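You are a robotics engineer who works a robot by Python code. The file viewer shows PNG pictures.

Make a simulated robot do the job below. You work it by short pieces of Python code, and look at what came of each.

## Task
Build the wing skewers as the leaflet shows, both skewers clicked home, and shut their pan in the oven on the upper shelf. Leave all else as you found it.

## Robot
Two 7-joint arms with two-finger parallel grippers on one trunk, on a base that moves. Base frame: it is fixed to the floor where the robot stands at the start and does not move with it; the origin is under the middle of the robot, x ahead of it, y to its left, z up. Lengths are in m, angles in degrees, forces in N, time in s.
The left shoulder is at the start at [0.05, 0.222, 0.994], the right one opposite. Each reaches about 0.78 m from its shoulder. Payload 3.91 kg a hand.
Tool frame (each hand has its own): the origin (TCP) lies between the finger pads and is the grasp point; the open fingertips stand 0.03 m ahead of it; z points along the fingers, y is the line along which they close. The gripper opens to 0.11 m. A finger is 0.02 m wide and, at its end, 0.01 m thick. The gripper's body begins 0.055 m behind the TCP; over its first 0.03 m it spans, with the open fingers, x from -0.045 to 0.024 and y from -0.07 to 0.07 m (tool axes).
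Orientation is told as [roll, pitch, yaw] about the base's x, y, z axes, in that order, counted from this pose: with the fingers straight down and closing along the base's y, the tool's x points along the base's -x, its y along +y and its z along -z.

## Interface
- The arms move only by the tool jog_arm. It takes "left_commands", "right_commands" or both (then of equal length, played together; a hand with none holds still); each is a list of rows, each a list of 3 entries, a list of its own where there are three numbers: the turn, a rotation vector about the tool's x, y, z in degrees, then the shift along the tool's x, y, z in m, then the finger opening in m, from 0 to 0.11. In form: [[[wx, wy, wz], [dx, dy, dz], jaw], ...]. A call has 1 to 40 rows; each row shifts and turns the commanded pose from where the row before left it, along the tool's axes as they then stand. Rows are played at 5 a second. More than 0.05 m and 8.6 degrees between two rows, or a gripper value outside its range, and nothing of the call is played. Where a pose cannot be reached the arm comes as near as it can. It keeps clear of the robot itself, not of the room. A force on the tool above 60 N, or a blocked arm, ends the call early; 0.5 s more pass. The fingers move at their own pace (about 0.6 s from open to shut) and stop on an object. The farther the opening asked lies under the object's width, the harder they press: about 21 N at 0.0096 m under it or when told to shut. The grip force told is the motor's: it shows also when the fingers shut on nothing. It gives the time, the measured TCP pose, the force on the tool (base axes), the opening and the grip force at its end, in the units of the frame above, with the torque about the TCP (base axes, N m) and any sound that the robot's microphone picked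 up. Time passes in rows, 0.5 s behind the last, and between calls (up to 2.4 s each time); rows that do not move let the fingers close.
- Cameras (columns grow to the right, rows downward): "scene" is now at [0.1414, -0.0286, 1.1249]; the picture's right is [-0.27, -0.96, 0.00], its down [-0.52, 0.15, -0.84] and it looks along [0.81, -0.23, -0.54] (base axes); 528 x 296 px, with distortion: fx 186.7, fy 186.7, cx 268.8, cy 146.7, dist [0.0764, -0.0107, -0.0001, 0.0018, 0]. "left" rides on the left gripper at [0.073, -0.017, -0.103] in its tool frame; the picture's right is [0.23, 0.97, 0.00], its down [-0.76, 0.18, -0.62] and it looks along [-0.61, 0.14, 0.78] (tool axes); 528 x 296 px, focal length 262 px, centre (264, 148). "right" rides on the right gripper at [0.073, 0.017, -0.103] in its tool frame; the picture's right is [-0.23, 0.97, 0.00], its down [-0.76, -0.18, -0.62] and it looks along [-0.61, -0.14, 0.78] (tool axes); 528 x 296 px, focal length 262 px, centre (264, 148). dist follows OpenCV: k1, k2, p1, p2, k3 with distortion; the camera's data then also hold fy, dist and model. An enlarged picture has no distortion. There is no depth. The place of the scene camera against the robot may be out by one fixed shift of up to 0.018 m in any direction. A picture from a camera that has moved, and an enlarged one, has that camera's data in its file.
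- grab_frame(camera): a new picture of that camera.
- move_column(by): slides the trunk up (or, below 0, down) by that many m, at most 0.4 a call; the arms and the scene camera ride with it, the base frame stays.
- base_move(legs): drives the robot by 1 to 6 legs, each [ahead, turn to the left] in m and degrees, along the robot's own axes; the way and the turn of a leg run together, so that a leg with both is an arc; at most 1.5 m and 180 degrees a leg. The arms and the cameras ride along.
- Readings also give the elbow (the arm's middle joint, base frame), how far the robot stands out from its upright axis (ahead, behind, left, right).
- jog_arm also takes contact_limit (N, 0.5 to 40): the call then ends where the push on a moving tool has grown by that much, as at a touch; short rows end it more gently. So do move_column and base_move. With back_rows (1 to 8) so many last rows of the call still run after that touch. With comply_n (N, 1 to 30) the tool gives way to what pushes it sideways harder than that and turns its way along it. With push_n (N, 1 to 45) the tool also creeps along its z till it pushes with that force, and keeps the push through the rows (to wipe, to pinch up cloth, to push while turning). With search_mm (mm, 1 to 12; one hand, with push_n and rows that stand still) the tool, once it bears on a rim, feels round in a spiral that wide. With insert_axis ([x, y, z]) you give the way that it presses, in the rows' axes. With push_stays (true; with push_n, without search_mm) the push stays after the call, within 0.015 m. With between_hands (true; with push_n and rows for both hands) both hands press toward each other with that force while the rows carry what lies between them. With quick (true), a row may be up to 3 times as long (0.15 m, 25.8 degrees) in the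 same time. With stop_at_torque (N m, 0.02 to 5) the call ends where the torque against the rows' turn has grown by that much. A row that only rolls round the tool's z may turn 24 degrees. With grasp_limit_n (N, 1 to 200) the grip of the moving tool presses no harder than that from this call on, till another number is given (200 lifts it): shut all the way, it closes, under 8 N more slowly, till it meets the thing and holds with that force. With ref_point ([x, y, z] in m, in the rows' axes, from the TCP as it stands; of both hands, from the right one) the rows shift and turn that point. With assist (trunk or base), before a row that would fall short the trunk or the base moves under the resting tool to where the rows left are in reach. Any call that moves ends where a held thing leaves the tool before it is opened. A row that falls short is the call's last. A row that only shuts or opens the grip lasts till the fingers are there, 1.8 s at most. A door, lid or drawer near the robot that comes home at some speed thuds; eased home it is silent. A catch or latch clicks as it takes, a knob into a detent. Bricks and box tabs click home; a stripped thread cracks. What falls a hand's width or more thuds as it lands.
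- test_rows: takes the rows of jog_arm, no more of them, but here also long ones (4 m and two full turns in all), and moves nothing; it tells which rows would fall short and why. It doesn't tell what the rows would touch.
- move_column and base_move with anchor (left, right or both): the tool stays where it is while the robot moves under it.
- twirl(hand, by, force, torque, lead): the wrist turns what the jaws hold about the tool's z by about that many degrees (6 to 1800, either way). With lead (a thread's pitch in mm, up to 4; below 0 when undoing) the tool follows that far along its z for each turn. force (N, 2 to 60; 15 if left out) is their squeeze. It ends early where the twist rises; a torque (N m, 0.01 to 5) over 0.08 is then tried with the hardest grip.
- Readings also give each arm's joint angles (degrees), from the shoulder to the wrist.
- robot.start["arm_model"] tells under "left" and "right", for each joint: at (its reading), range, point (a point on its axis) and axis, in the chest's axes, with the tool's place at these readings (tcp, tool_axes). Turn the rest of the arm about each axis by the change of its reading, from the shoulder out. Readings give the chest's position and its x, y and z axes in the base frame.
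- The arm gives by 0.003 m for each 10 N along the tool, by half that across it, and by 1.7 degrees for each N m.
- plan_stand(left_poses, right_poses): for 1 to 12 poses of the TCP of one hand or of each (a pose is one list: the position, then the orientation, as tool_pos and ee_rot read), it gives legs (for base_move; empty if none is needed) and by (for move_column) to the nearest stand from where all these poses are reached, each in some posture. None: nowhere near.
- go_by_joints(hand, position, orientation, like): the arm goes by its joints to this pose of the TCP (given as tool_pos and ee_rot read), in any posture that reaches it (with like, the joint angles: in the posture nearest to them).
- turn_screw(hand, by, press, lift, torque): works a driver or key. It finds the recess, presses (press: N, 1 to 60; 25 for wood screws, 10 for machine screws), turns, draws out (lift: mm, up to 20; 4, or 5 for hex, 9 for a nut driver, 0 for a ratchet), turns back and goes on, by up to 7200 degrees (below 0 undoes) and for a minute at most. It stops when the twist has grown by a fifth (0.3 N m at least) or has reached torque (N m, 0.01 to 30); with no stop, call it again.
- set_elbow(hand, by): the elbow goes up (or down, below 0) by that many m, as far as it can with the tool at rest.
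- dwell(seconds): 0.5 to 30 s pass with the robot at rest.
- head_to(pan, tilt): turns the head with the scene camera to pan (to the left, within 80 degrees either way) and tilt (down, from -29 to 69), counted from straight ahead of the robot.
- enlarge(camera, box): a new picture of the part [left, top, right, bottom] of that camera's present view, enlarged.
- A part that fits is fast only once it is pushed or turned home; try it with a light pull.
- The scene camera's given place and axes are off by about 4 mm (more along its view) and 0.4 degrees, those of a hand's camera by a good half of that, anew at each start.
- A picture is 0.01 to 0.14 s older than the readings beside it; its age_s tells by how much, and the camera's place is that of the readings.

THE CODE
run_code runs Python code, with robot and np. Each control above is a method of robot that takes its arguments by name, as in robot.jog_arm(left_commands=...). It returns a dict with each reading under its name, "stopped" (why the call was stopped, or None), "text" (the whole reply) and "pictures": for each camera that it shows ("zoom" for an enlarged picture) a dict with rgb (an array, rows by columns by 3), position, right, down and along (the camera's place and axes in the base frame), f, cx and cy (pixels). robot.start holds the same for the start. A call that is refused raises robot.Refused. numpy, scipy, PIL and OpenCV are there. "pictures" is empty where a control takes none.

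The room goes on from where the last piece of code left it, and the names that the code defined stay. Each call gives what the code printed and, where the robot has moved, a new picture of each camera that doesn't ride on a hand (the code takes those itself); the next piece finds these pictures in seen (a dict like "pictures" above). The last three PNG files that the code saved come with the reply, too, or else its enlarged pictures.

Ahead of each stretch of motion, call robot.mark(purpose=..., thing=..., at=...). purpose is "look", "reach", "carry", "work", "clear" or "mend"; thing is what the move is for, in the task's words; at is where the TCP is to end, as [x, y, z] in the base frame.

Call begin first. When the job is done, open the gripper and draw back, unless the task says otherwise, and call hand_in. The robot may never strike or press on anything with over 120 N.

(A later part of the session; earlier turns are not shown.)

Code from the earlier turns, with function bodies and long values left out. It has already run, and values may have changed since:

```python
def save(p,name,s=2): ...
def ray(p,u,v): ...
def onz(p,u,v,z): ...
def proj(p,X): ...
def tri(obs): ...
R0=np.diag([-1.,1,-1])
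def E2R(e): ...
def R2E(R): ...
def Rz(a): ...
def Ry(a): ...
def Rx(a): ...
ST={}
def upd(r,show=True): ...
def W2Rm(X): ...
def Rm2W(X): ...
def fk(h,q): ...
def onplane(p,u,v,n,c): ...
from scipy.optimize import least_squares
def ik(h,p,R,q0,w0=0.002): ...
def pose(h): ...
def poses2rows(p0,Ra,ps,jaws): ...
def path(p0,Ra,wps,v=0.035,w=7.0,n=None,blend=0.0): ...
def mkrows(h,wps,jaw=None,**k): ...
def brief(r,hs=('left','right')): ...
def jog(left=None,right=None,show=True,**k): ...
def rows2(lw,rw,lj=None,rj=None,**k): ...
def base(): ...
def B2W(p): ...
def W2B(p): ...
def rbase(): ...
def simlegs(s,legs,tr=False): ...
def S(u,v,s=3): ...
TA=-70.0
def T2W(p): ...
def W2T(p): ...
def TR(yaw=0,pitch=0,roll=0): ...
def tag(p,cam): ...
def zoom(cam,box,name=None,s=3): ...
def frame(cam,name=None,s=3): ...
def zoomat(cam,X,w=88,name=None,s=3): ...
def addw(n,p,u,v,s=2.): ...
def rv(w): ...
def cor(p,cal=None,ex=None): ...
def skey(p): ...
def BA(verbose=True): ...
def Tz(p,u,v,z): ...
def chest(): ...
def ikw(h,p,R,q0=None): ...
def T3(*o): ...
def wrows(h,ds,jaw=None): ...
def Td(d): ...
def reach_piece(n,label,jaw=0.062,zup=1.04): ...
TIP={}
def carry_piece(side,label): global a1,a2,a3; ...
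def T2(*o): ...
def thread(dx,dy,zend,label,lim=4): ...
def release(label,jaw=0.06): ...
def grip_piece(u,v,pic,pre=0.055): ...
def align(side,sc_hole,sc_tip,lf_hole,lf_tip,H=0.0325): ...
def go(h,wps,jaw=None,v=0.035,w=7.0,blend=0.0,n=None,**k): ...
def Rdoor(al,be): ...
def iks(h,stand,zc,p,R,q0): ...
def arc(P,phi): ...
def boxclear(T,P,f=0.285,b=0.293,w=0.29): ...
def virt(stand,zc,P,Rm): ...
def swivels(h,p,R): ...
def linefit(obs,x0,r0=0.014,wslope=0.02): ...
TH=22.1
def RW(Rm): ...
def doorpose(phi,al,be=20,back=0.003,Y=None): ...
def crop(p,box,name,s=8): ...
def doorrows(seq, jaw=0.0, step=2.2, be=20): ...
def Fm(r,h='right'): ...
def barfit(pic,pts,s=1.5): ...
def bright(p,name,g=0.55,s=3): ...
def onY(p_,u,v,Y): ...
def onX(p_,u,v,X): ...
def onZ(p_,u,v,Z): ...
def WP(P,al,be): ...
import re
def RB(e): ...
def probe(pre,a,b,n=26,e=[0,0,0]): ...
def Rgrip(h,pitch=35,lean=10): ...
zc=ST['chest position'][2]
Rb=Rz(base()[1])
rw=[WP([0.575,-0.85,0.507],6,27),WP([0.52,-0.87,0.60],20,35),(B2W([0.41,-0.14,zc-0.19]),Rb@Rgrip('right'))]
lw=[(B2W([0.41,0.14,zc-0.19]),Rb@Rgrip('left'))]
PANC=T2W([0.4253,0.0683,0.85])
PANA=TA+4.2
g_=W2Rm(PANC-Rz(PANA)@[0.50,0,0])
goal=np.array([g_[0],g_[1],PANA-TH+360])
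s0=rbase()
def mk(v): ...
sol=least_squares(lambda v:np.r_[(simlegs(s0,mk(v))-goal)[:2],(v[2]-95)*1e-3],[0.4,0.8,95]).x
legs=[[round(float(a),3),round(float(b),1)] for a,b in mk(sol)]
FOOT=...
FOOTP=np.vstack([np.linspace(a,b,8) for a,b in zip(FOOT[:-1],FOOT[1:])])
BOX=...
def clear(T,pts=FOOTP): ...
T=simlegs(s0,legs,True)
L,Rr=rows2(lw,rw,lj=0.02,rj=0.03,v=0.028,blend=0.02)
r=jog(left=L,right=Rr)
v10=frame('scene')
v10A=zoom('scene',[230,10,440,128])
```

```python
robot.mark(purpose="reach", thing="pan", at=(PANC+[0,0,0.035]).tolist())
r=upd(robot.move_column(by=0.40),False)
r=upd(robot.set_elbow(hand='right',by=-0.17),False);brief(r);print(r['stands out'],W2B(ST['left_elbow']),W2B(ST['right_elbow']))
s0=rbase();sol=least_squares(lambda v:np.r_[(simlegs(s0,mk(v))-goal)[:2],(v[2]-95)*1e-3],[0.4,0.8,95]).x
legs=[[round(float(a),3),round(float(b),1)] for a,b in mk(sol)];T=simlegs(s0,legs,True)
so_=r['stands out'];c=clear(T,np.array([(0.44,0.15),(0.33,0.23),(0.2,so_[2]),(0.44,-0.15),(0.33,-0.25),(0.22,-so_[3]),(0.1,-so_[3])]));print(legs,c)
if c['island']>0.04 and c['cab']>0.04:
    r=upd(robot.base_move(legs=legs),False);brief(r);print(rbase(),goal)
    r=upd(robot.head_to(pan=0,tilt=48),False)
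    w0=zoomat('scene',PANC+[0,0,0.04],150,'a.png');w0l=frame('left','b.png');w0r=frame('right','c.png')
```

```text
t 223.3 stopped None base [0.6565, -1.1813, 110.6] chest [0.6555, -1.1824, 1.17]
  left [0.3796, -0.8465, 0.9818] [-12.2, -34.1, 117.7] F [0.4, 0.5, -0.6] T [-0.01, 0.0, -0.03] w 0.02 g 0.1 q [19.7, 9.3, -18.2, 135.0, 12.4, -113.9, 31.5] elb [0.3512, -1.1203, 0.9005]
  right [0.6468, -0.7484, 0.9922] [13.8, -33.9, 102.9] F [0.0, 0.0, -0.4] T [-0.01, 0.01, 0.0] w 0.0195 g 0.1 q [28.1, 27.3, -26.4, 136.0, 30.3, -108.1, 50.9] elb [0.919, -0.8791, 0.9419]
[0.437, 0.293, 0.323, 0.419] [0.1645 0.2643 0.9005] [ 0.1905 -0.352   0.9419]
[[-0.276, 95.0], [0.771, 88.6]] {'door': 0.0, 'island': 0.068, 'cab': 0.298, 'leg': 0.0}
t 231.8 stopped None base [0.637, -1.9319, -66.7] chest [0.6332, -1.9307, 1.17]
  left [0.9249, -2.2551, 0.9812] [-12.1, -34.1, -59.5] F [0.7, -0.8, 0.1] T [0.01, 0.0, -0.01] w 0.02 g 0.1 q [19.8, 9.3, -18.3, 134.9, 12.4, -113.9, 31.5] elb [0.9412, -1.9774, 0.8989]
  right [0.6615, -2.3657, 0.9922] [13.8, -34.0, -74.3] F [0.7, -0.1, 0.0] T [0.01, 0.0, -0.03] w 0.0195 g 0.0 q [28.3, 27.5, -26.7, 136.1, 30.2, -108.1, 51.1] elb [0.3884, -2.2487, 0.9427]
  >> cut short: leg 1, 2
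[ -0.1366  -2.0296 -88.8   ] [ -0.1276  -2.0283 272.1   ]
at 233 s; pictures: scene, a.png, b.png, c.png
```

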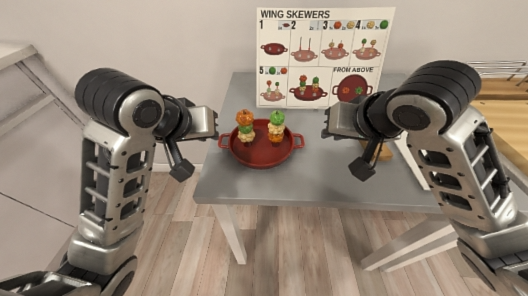

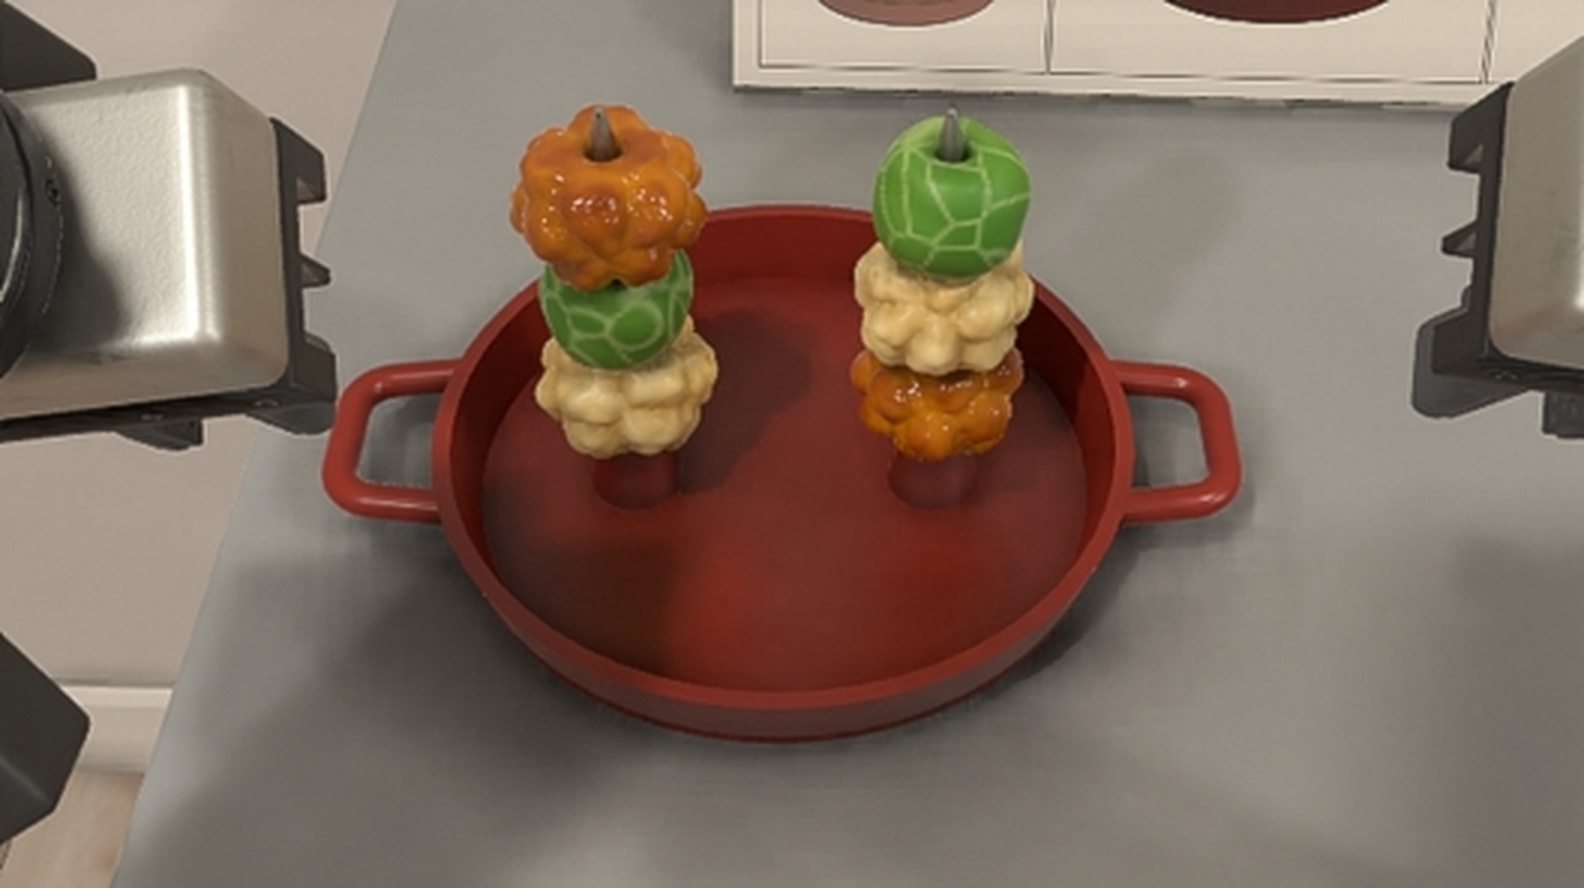

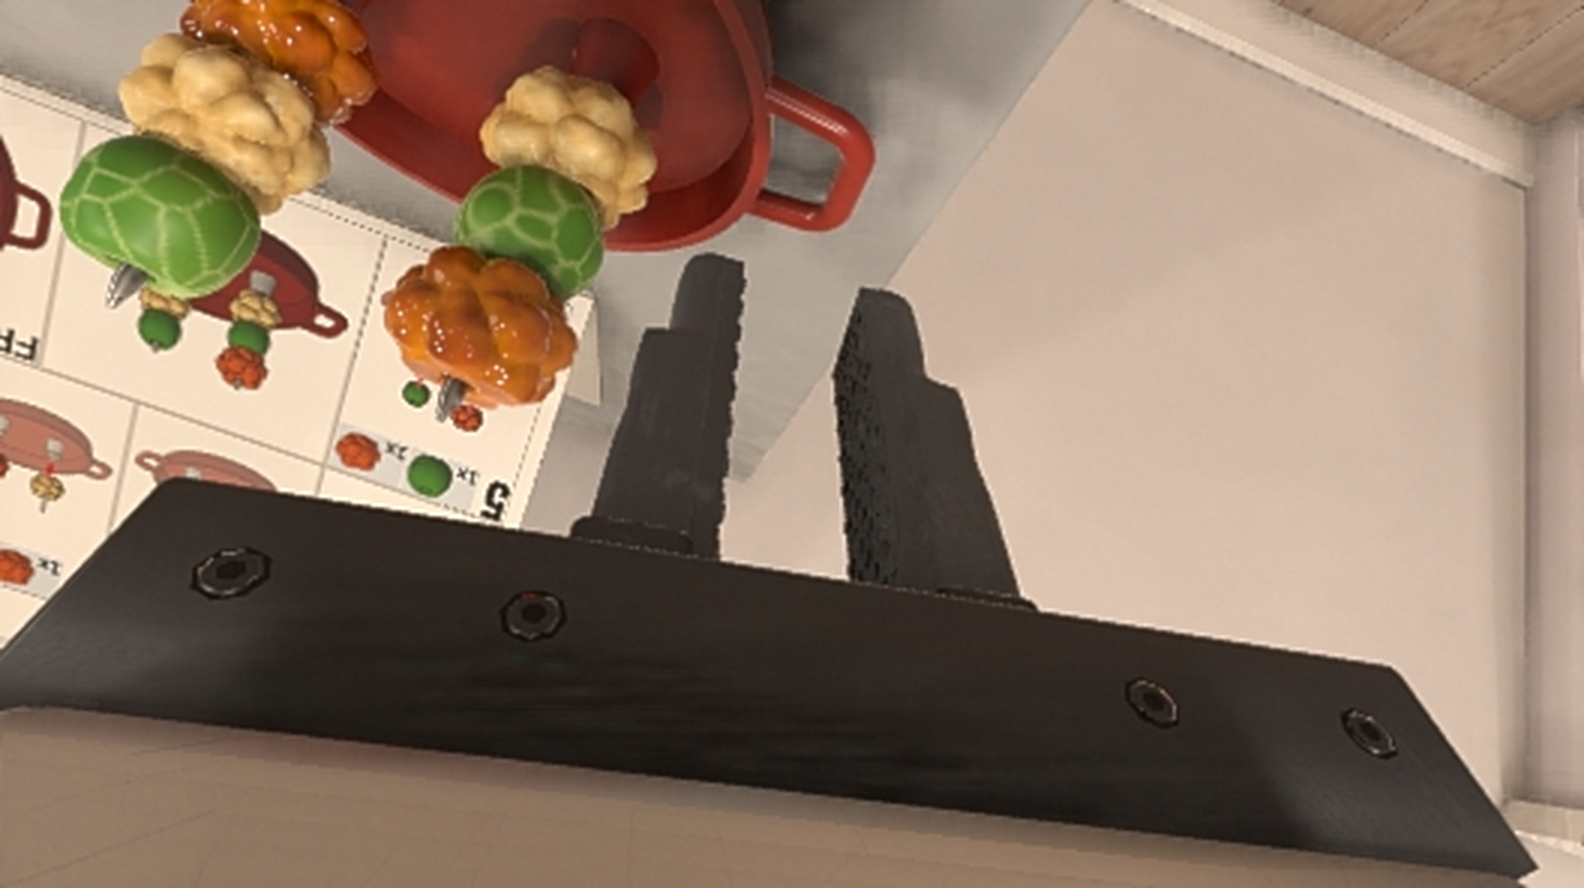

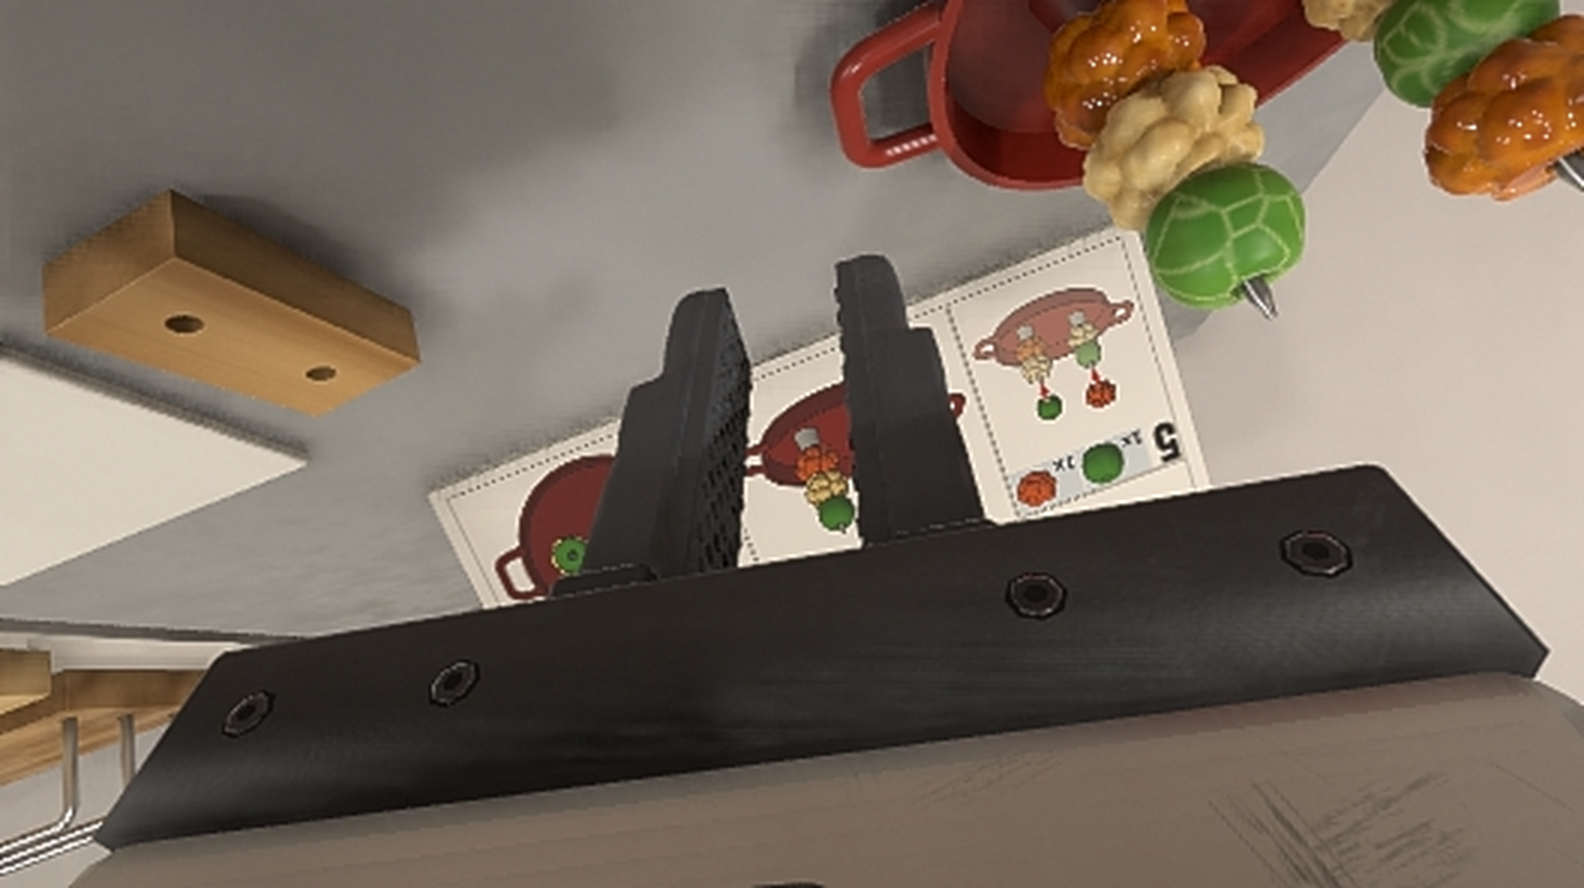

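```python
tL,e1=T3((w0,598,110),(w0l,442,421));tR,e2=T3((w0,951,109),(w0l,111,305),(w0r,1273,317))
print(W2T(tL),e1,W2T(tR),e2,W2T(T3((w0l,111,305),(w0r,1273,317))[0]),W2T(TIP['L']),W2T(TIP['R']))
ax=Rz(PANA)@[0,1,0]
wl=zoomat('left',PANC+ax*0.11+[0,0,0.02],130,'a.png');wr=zoomat('right',PANC-ax*0.11+[0,0,0.02],130,'b.png');ws=zoomat('scene',PANC+[0,0,0.025],96,'c.png')
```

```text
[0.4256 0.1108 0.9813] [0.0003, 0.0003] [0.43   0.027  0.9821] [0.001, 0.0006, 0.0007] [0.4295 0.0275 0.9819] [0.4225 0.1099 0.983 ] [0.4281 0.0261 0.9829]
at 233 s; pictures: a.png, b.png, c.png
```

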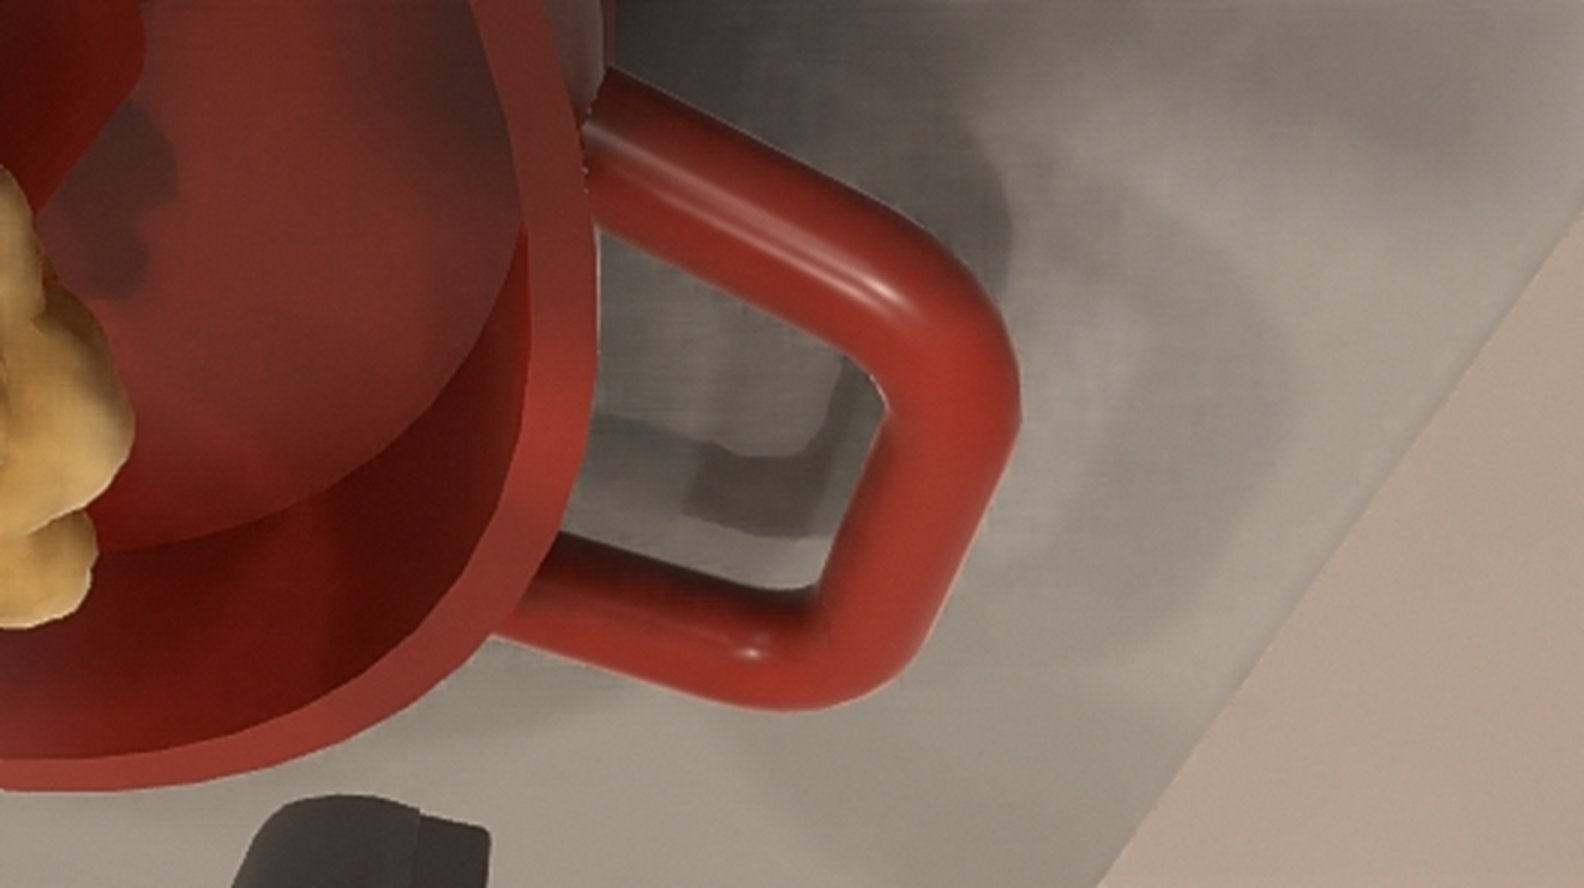

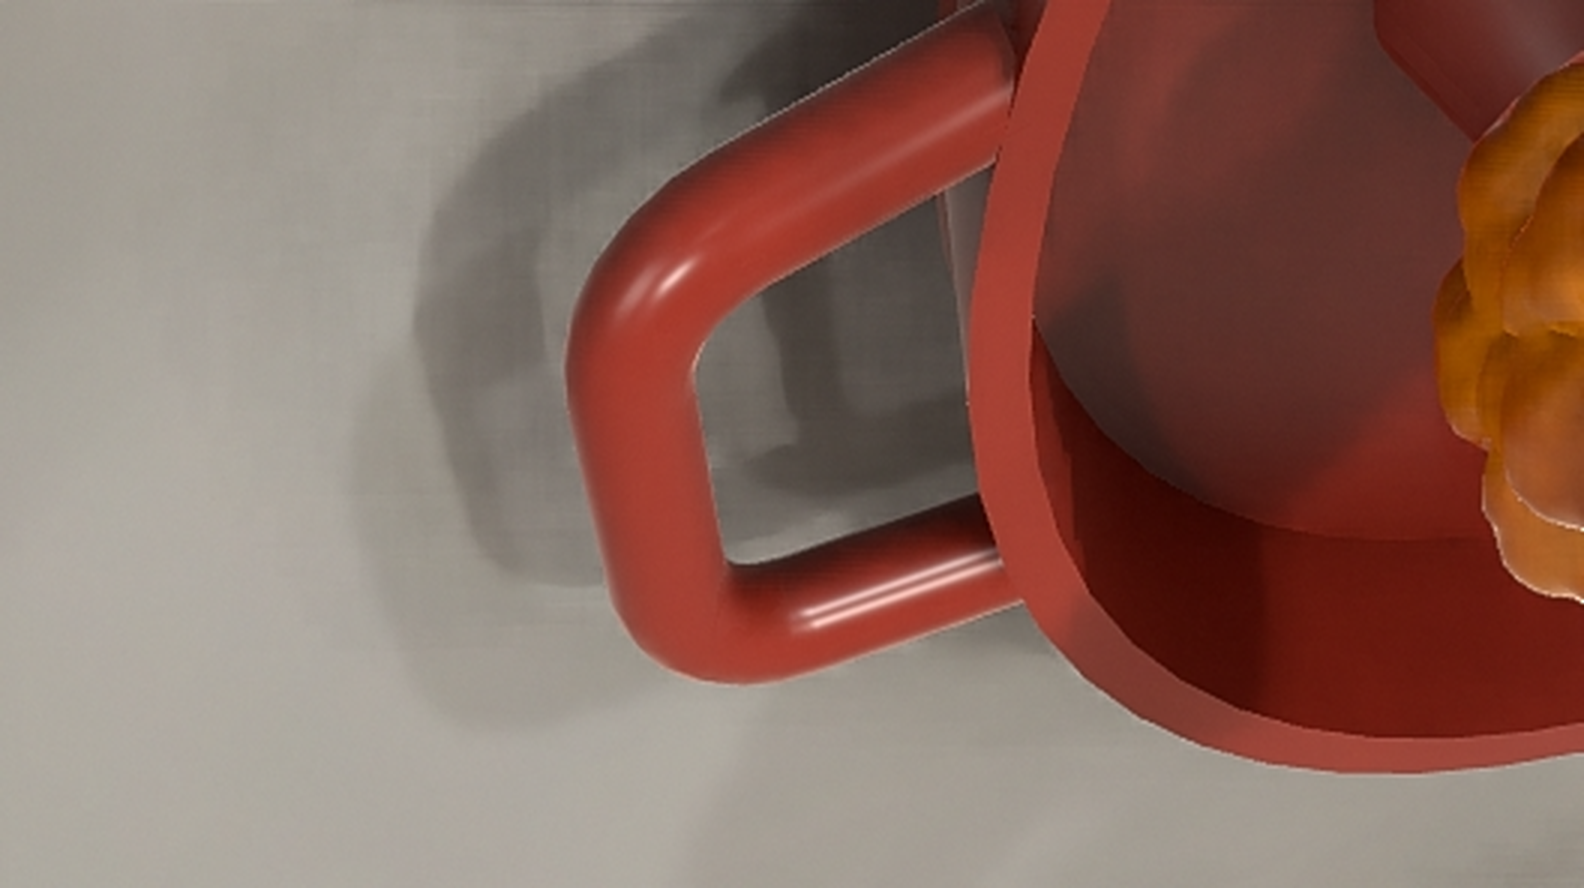

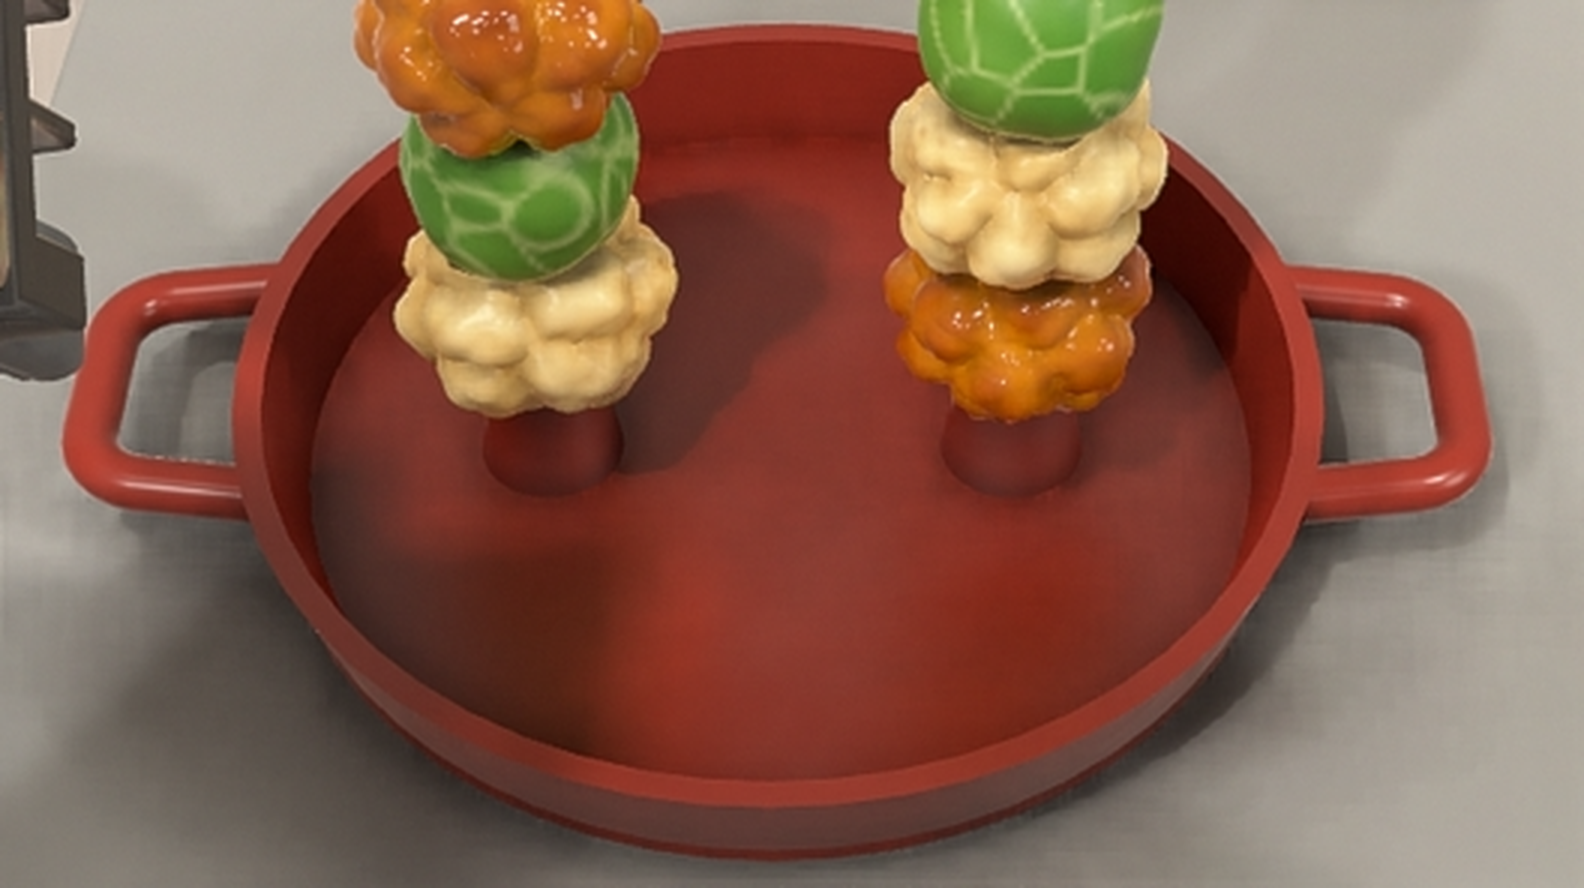

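```python
HO={'left':[(wl,'o',1013,440),(wl,'o',935,620),(wl,'o',878,430),(wl,'o',826,565),(wl,'n',640,82),(wl,'n',860,192),(wl,'n',620,236),(wl,'n',830,343),(wl,'f',580,537),(wl,'f',720,579),(wl,'f',510,641),(wl,'f',690,692),
 (ws,'o',86,340),(ws,'o',66,425),(ws,'o',136,350),(ws,'o',119,428),(ws,'n',150,459),(ws,'n',228,466),(ws,'n',150,513),(ws,'n',240,520),(ws,'f',190,269),(ws,'f',270,264),(ws,'f',190,320),(ws,'f',245,316)],
 'right':[(wr,'o',570,410),(wr,'o',608,590),(wr,'o',697,400),(wr,'o',722,545),(wr,'n',720,146),(wr,'n',950,16),(wr,'n',770,286),(wr,'n',980,168),(wr,'f',790,555),(wr,'f',960,498),(wr,'f',830,666),(wr,'f',1010,605),
 (ws,'o',1472,345),(ws,'o',1490,428),(ws,'o',1422,355),(ws,'o',1437,432),(ws,'n',1330,466),(ws,'n',1405,460),(ws,'n',1320,521),(ws,'n',1410,513),(ws,'f',1300,267),(ws,'f',1380,273),(ws,'f',1320,319),(ws,'f',1375,324)]}
Rp=Rz(PANA)
def hres(h,c,w1,w2,rr,obs):
    sg=1 if h=='left' else -1;out=[]
    for p_,k,u,v in obs:
        o,d=ray(cor(p_),*S(u,v))
        if k=='o': A,B=np.array([0,0,0.]),np.array([1,0,0.])
        else: s_=1 if k=='f' else -1;A,B=np.array([s_*w1,0,0]),np.array([s_*w2,-sg*0.028,0])
        n=np.cross(d,Rp@(B-A));n/=np.linalg.norm(n);out.append((abs((o-c-Rp@A)@n)-rr)*(1000 if p_['cam']!='scene' else 500))
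    return out
s=least_squares(lambda x:np.r_[hres('left',x[:3],*x[6:],HO['left']),hres('right',x[3:6],*x[6:],HO['right']),(x[2]-x[5])*1000,(x[2]-0.871)*500],np.r_[PANC+ax*0.122+[0,0,0.021],PANC-ax*0.122+[0,0,0.021],0.025,0.028,0.0045],x_scale=0.001)
HB={'left':s.x[:3],'right':s.x[3:6]};HS=s.x[6:];print(Rp.T@(HB['left']-PANC),Rp.T@(HB['right']-PANC),HS,np.abs(s.fun).max())
print('rim',[np.hypot(*(onz(cor(ws),*S(u,v),0.876)-(HB['left']+HB['right'])/2)[:2]).round(4) for u,v in [(233,430),(1324,425),(780,806),(780,24)]])
def grippose(h,bar,yaw,back=0.0):
    R=Rz(yaw)@Rgrip(h);return np.array(bar)-R[:,2]*(0.017+back),R
for stand in [(0.47,-1.385,40),(0.45,-1.38,50),(0.40,-1.385,40)]:
  for pc,py in [((0.765,-0.80),20),((0.765,-0.80),25)]:
    print(stand,pc,py,clear([stand]))
    for h,sg in(('left',1),('right',-1)):
        P,Rm=grippose(h,np.r_[pc,0.525]+Rz(py)@[0,sg*0.122,0],py)
        s_,ep,er,el,wr_=iks(h,stand,0.78,P,Rm,ST[h+'_joint angles']);print('  ',h,s_.round(0),round(ep,3),el.round(3),wr_.round(3))
```

```text
[-0.0002  0.1218  0.0219] [-0.0013 -0.1215  0.022 ] [0.0217 0.0254 0.0047] 0.4520250605913323
rim [np.float64(0.0961), np.float64(0.0974), np.float64(0.0956), np.float64(0.0968)]
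(0.47, -1.385, 40) (0.765, -0.8) 20 {'door': 0.029, 'island': 0.431, 'cab': 0.118, 'leg': 0.712}
   left [ 52.  25.   3.  51.  41. -83. -33.] 0.0 [ 0.456 -0.94   0.631] [ 0.602 -0.698  0.692]
   right [ 66. -21. -70.  49.  20. -83.  88.] 0.0 [ 0.761 -1.266  0.677] [ 0.705 -0.983  0.692]
(0.47, -1.385, 40) (0.765, -0.8) 25 {'door': 0.029, 'island': 0.431, 'cab': 0.118, 'leg': 0.712}
   left [ 48.  26.   3.  59.  41. -83. -25.] 0.0 [ 0.444 -0.947  0.614] [ 0.593 -0.713  0.692]
   right [ 68. -19. -73.  50.  25. -79.  84.] 0.0 [ 0.776 -1.271  0.681] [ 0.721 -0.987  0.692]
(0.45, -1.38, 50) (0.765, -0.8) 20 {'door': 0.021, 'island': 0.439, 'cab': 0.141, 'leg': 0.735}
   left [ 72.  10.  -2.  17.  35. -69. -42.] 0.0 [ 0.455 -0.947  0.711] [ 0.602 -0.698  0.692]
   right [ 56.  -8. -54.  66.   7. -93.  83.] 0.0 [ 0.768 -1.257  0.626] [ 0.705 -0.983  0.692]
(0.45, -1.38, 50) (0.765, -0.8) 25 {'door': 0.021, 'island': 0.439, 'cab': 0.141, 'leg': 0.735}
   left [ 63.  12.  -5.  37.  36. -74. -30.] 0.0 [ 0.439 -0.955  0.664] [ 0.593 -0.713  0.692]
   right [ 54.  -7. -51.  67.   6. -90.  76.] 0.0 [ 0.77  -1.263  0.619] [ 0.721 -0.987  0.692]
(0.4, -1.385, 40) (0.765, -0.8) 20 {'door': 0.029, 'island': 0.364, 'cab': 0.188, 'leg': 0.681}
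   left [ 67.  18.  -1.  26.  36. -71. -36.] 0.0 [ 0.442 -0.939  0.69 ] [ 0.602 -0.698  0.692]
   right [ 64. -20. -55.  42.  10. -77.  76.] 0.0 [ 0.697 -1.271  0.671] [ 0.705 -0.983  0.692]
(0.4, -1.385, 40) (0.765, -0.8) 25 {'door': 0.029, 'island': 0.364, 'cab': 0.188, 'leg': 0.681}
   left [ 60.  19.  -2.  41.  36. -74. -26.] 0.0 [ 0.426 -0.945  0.655] [ 0.593 -0.713  0.692]
   right [ 68. -17. -63.  42.  22. -73.  74.] 0.0 [ 0.717 -1.276  0.682] [ 0.721 -0.987  0.692]
at 233 s; pictures: none, as the robot has not moved
```

```python
def go2(lw,rw,lj=None,rj=None,v=0.03,w=7.0,blend=0.0,**k):
    L,Rr=rows2(lw,rw,lj,rj,v=v,w=w,blend=blend)
    t=robot.test_rows(left_commands=L,right_commands=Rr)['text'];assert 'every row is in reach' in t,t
    return jog(left=L,right=Rr,**k)
robot.mark(purpose="reach", thing="pan", at=grippose('right',HB['right'],PANA)[0].tolist())
r=go2([grippose('left',HB['left'],PANA,0.033)],[grippose('right',HB['right'],PANA,0.033)],v=0.02)
xl=zoom('left',[170,30,360,137],'a.png');xr=zoom('right',[168,30,358,137],'b.png');xs=zoomat('scene',PANC+[0,0,0.035],116,'c.png')
for h in HB: p,R=pose(h);print(h,R.T@(HB[h]-p))
```

```text
t 235.0 stopped None base [0.6371, -1.9322, -66.7] chest [0.6333, -1.9308, 1.17]
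  left [0.9551, -2.3037, 0.9129] [-12.2, -34.6, -58.9] F [-0.4, 0.4, 0.7] T [-0.02, -0.01, 0.02] w 0.02 g 0.0 q [16.1, 11.1, -17.4, 119.4, 11.6, -94.5, 27.8] elb [0.9438, -1.9568, 0.8946]
  right [0.7212, -2.4079, 0.9123] [12.4, -34.5, -73.3] F [-0.9, -0.2, 1.3] T [-0.01, 0.01, 0.03] w 0.0195 g 0.0 q [27.0, 22.5, -36.0, 116.9, 19.3, -90.6, 47.3] elb [0.4106, -2.2349, 0.9285]
  >> left joints allow a turn about the tool's z of: [290.0, -40.0]
  >> right joints allow a turn about the tool's z of: [90.0, -300.0]
left [0.     0.0004 0.0509]
right [-0.0004 -0.0011  0.05  ]
at 235 s; pictures: scene, a.png, b.png, c.png
```

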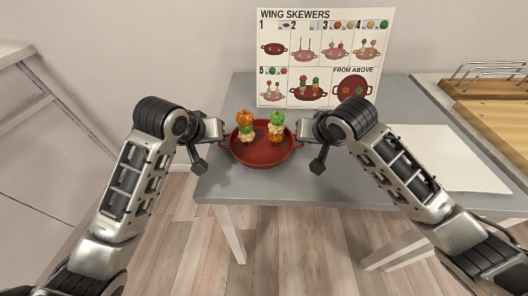

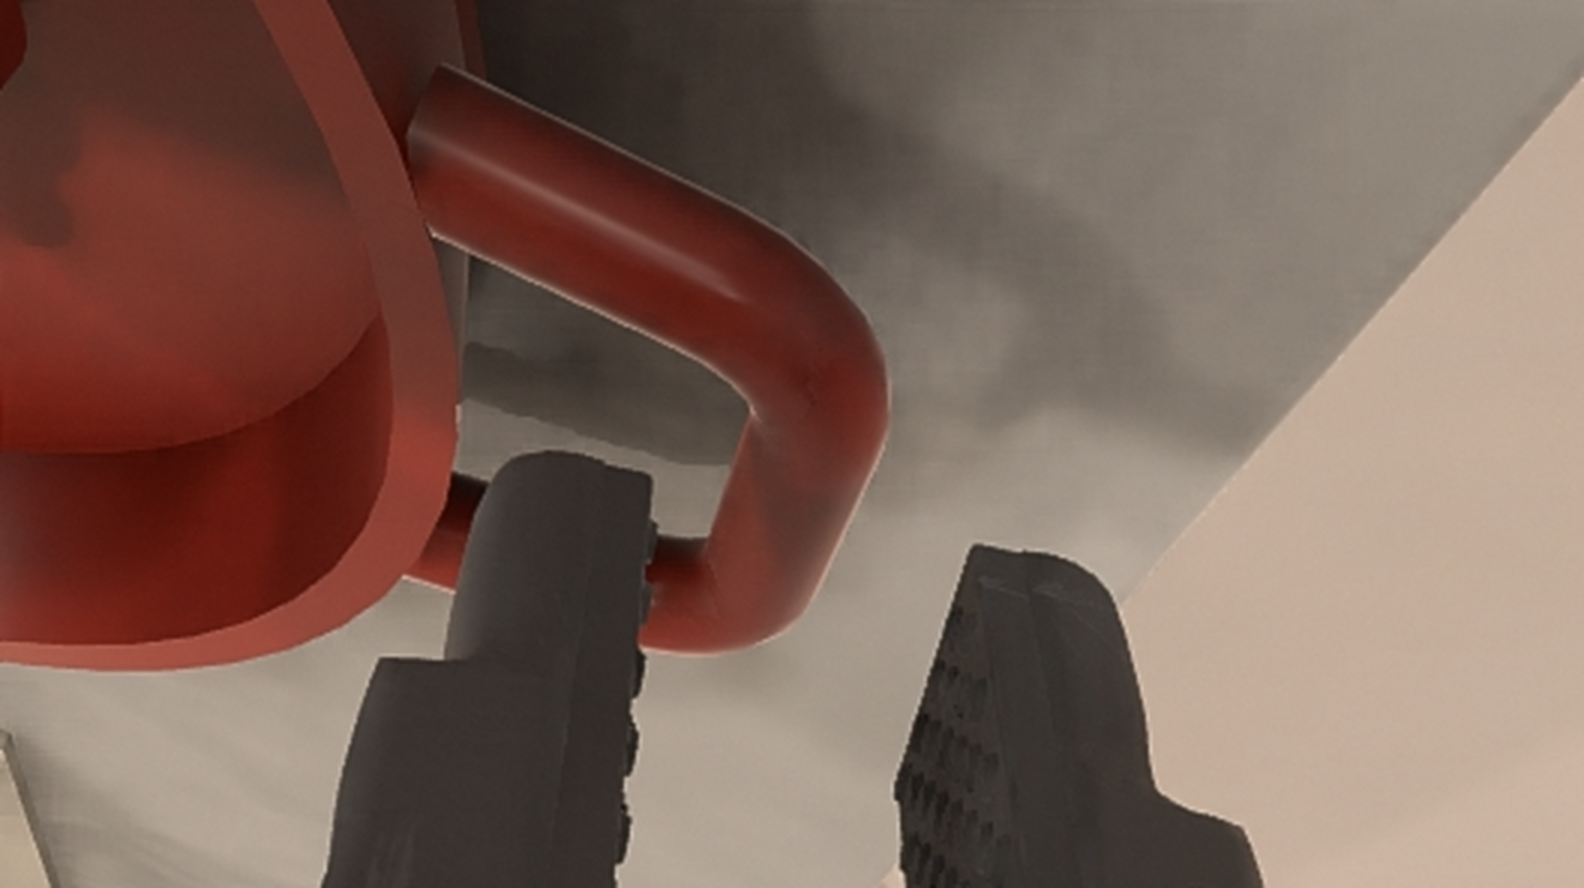

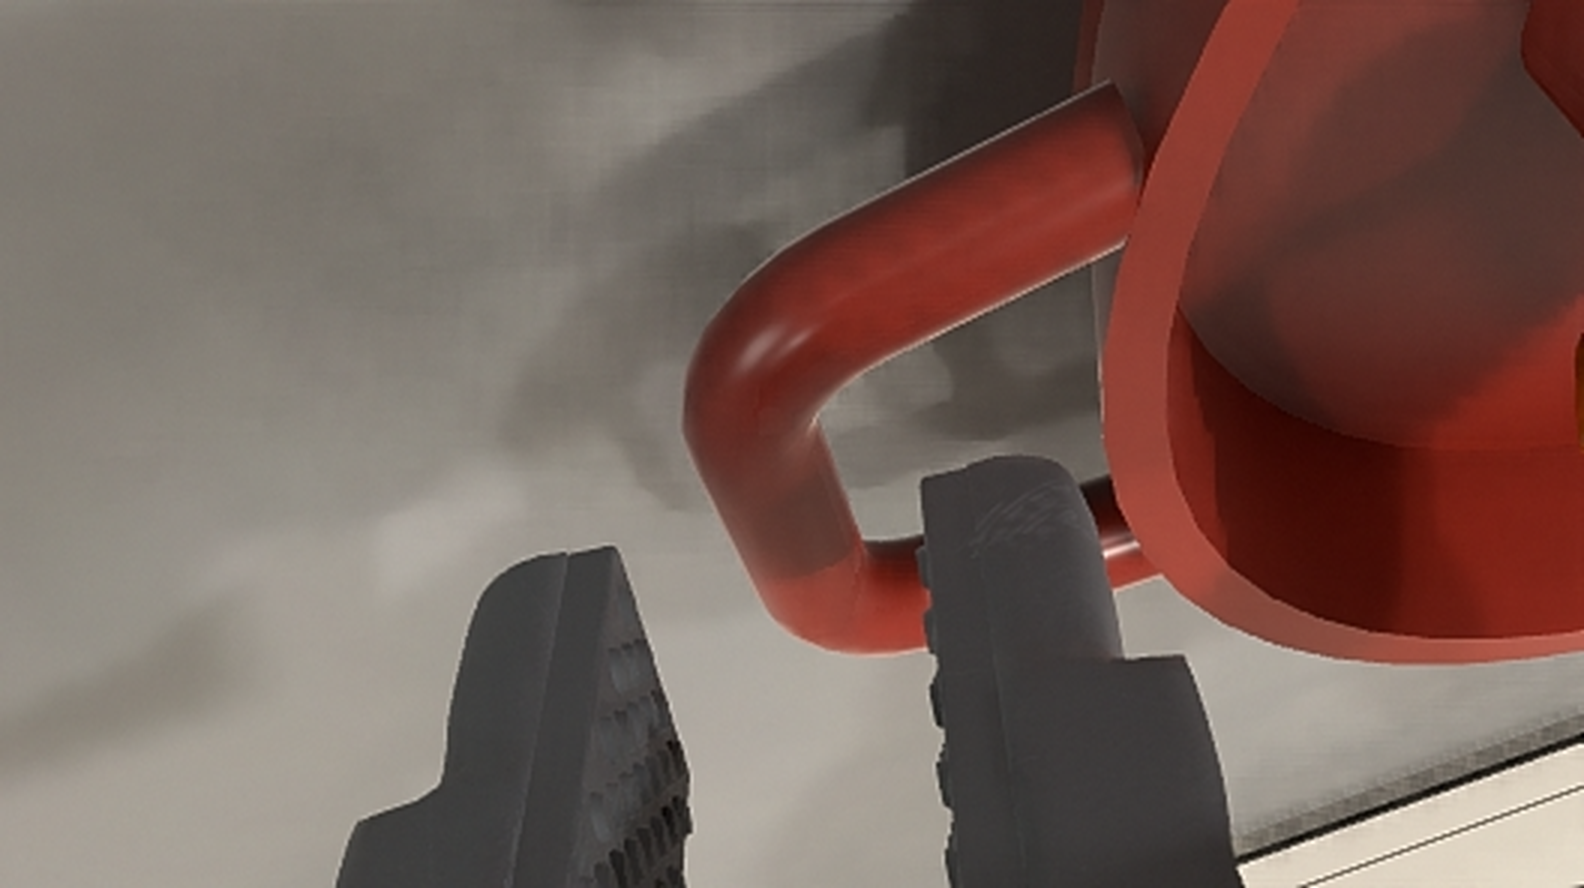

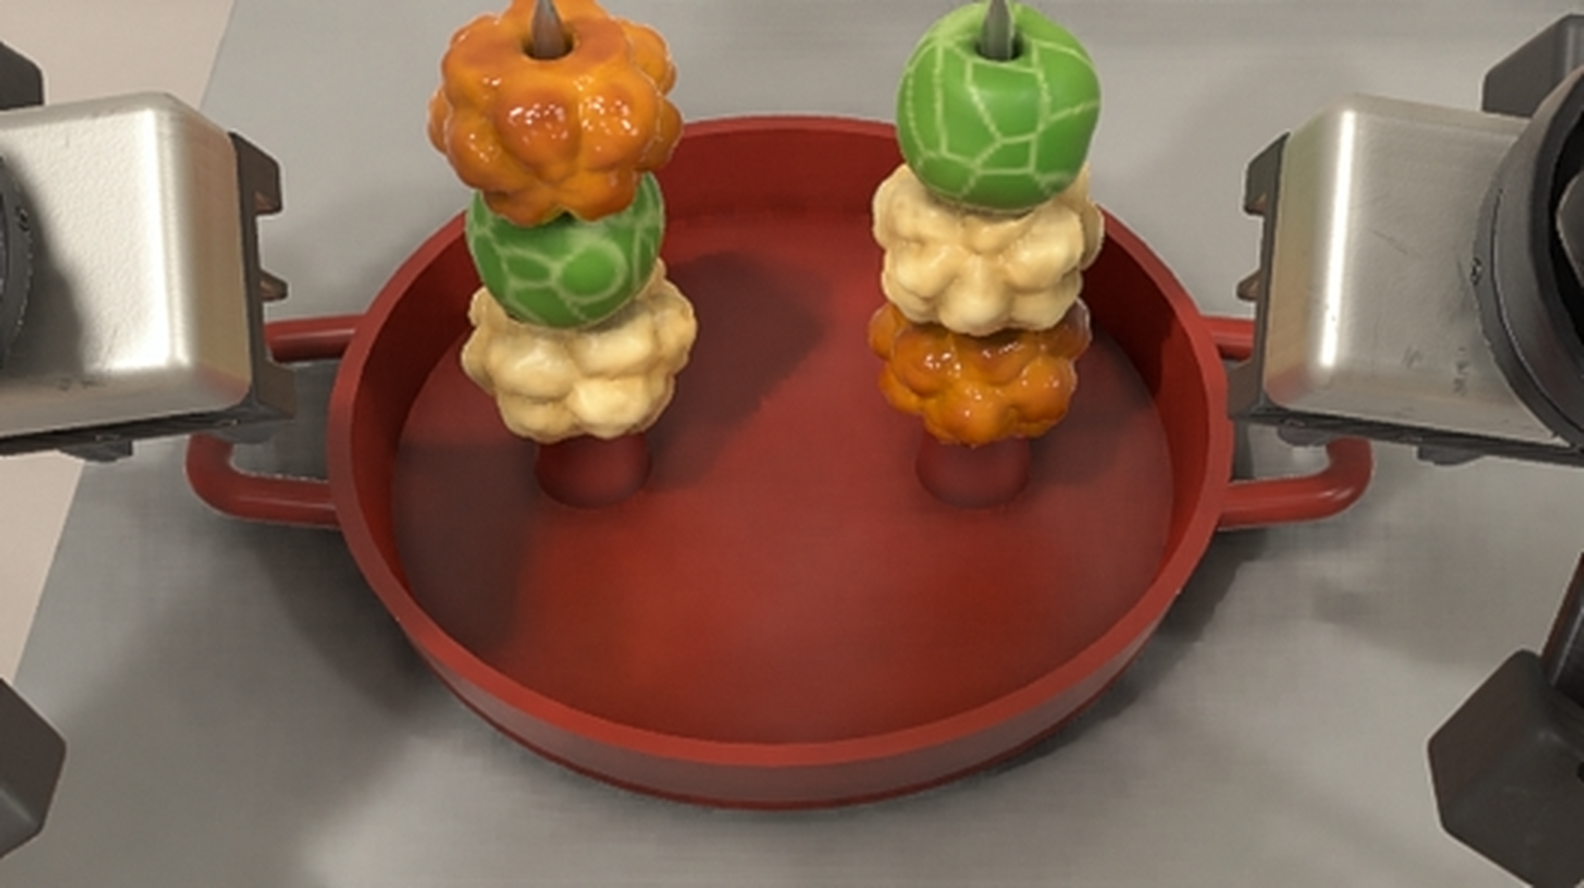

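```python
HN={'left':[(xl,'o',880,455),(xl,'o',812,600),(xl,'o',747,430),(xl,'o',712,525),(xl,'n',470,77),(xl,'n',720,196),(xl,'n',460,246),(xl,'n',680,349),(xl,'f',410,579),(xl,'f',465,477)],
 'right':[(xr,'o',690,450),(xr,'o',762,600),(xr,'o',821,430),(xr,'o',860,530),(xr,'n',850,211),(xr,'n',1090,90),(xr,'n',890,357),(xr,'n',1110,252),(xr,'f',1150,579),(xr,'f',1100,479)]}
rows={}
for h in HB:
    s=least_squares(lambda c:np.r_[hres(h,c,*HS,HN[h]),(c-HB[h])*500],HB[h],x_scale=0.001);p,R=pose(h);d=R.T@(s.x-p);print(h,d,np.abs(s.fun).max())
    assert np.hypot(d[0],d[1])<0.004
    dz=(d[2]-0.017)/8
    rows[h]=[[[0,0,0],[d[0]/2,d[1]/2,dz],0.0165]]*2+[[[0,0,0],[0,0,dz],0.0165]]*6
r=jog(left=rows['left'],right=rows['right'],contact_limit=5)
xl=zoom('left',[170,30,360,170],'a.png',2);xr=zoom('right',[168,30,358,170],'b.png',2)
for h in HB: p,R=pose(h);print(h,R.T@(HB[h]-p))
```

```text
left [-0.0002  0.0011  0.0505] 0.3404113835838163
right [ 0.0008 -0.0014  0.0505] 0.5570542516999955
t 237.0 stopped None base [0.6371, -1.9322, -66.7] chest [0.6332, -1.9309, 1.17]
  left [0.9602, -2.3237, 0.8847] [-12.2, -34.6, -59.2] F [0.7, -0.2, 0.5] T [0.03, -0.02, 0.0] w 0.0162 g 0.0 q [16.2, 10.5, -18.2, 112.6, 10.8, -88.0, 26.9] elb [0.9415, -1.9605, 0.8917]
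  right [0.7315, -2.4246, 0.8858] [11.8, -34.5, -72.7] F [-0.7, -0.2, -0.3] T [0.01, -0.01, 0.03] w 0.0168 g 0.0 q [27.0, 21.2, -37.4, 110.1, 17.5, -84.9, 45.9] elb [0.4165, -2.2316, 0.9259]
  >> left joints allow a turn about the tool's z of: [290.0, -40.0]
  >> right joints allow a turn about the tool's z of: [90.0, -300.0]
left [ 0.0003 -0.001   0.0159]
right [0.0002 0.001  0.0171]
at 237 s; pictures: scene, a.png, b.png
```

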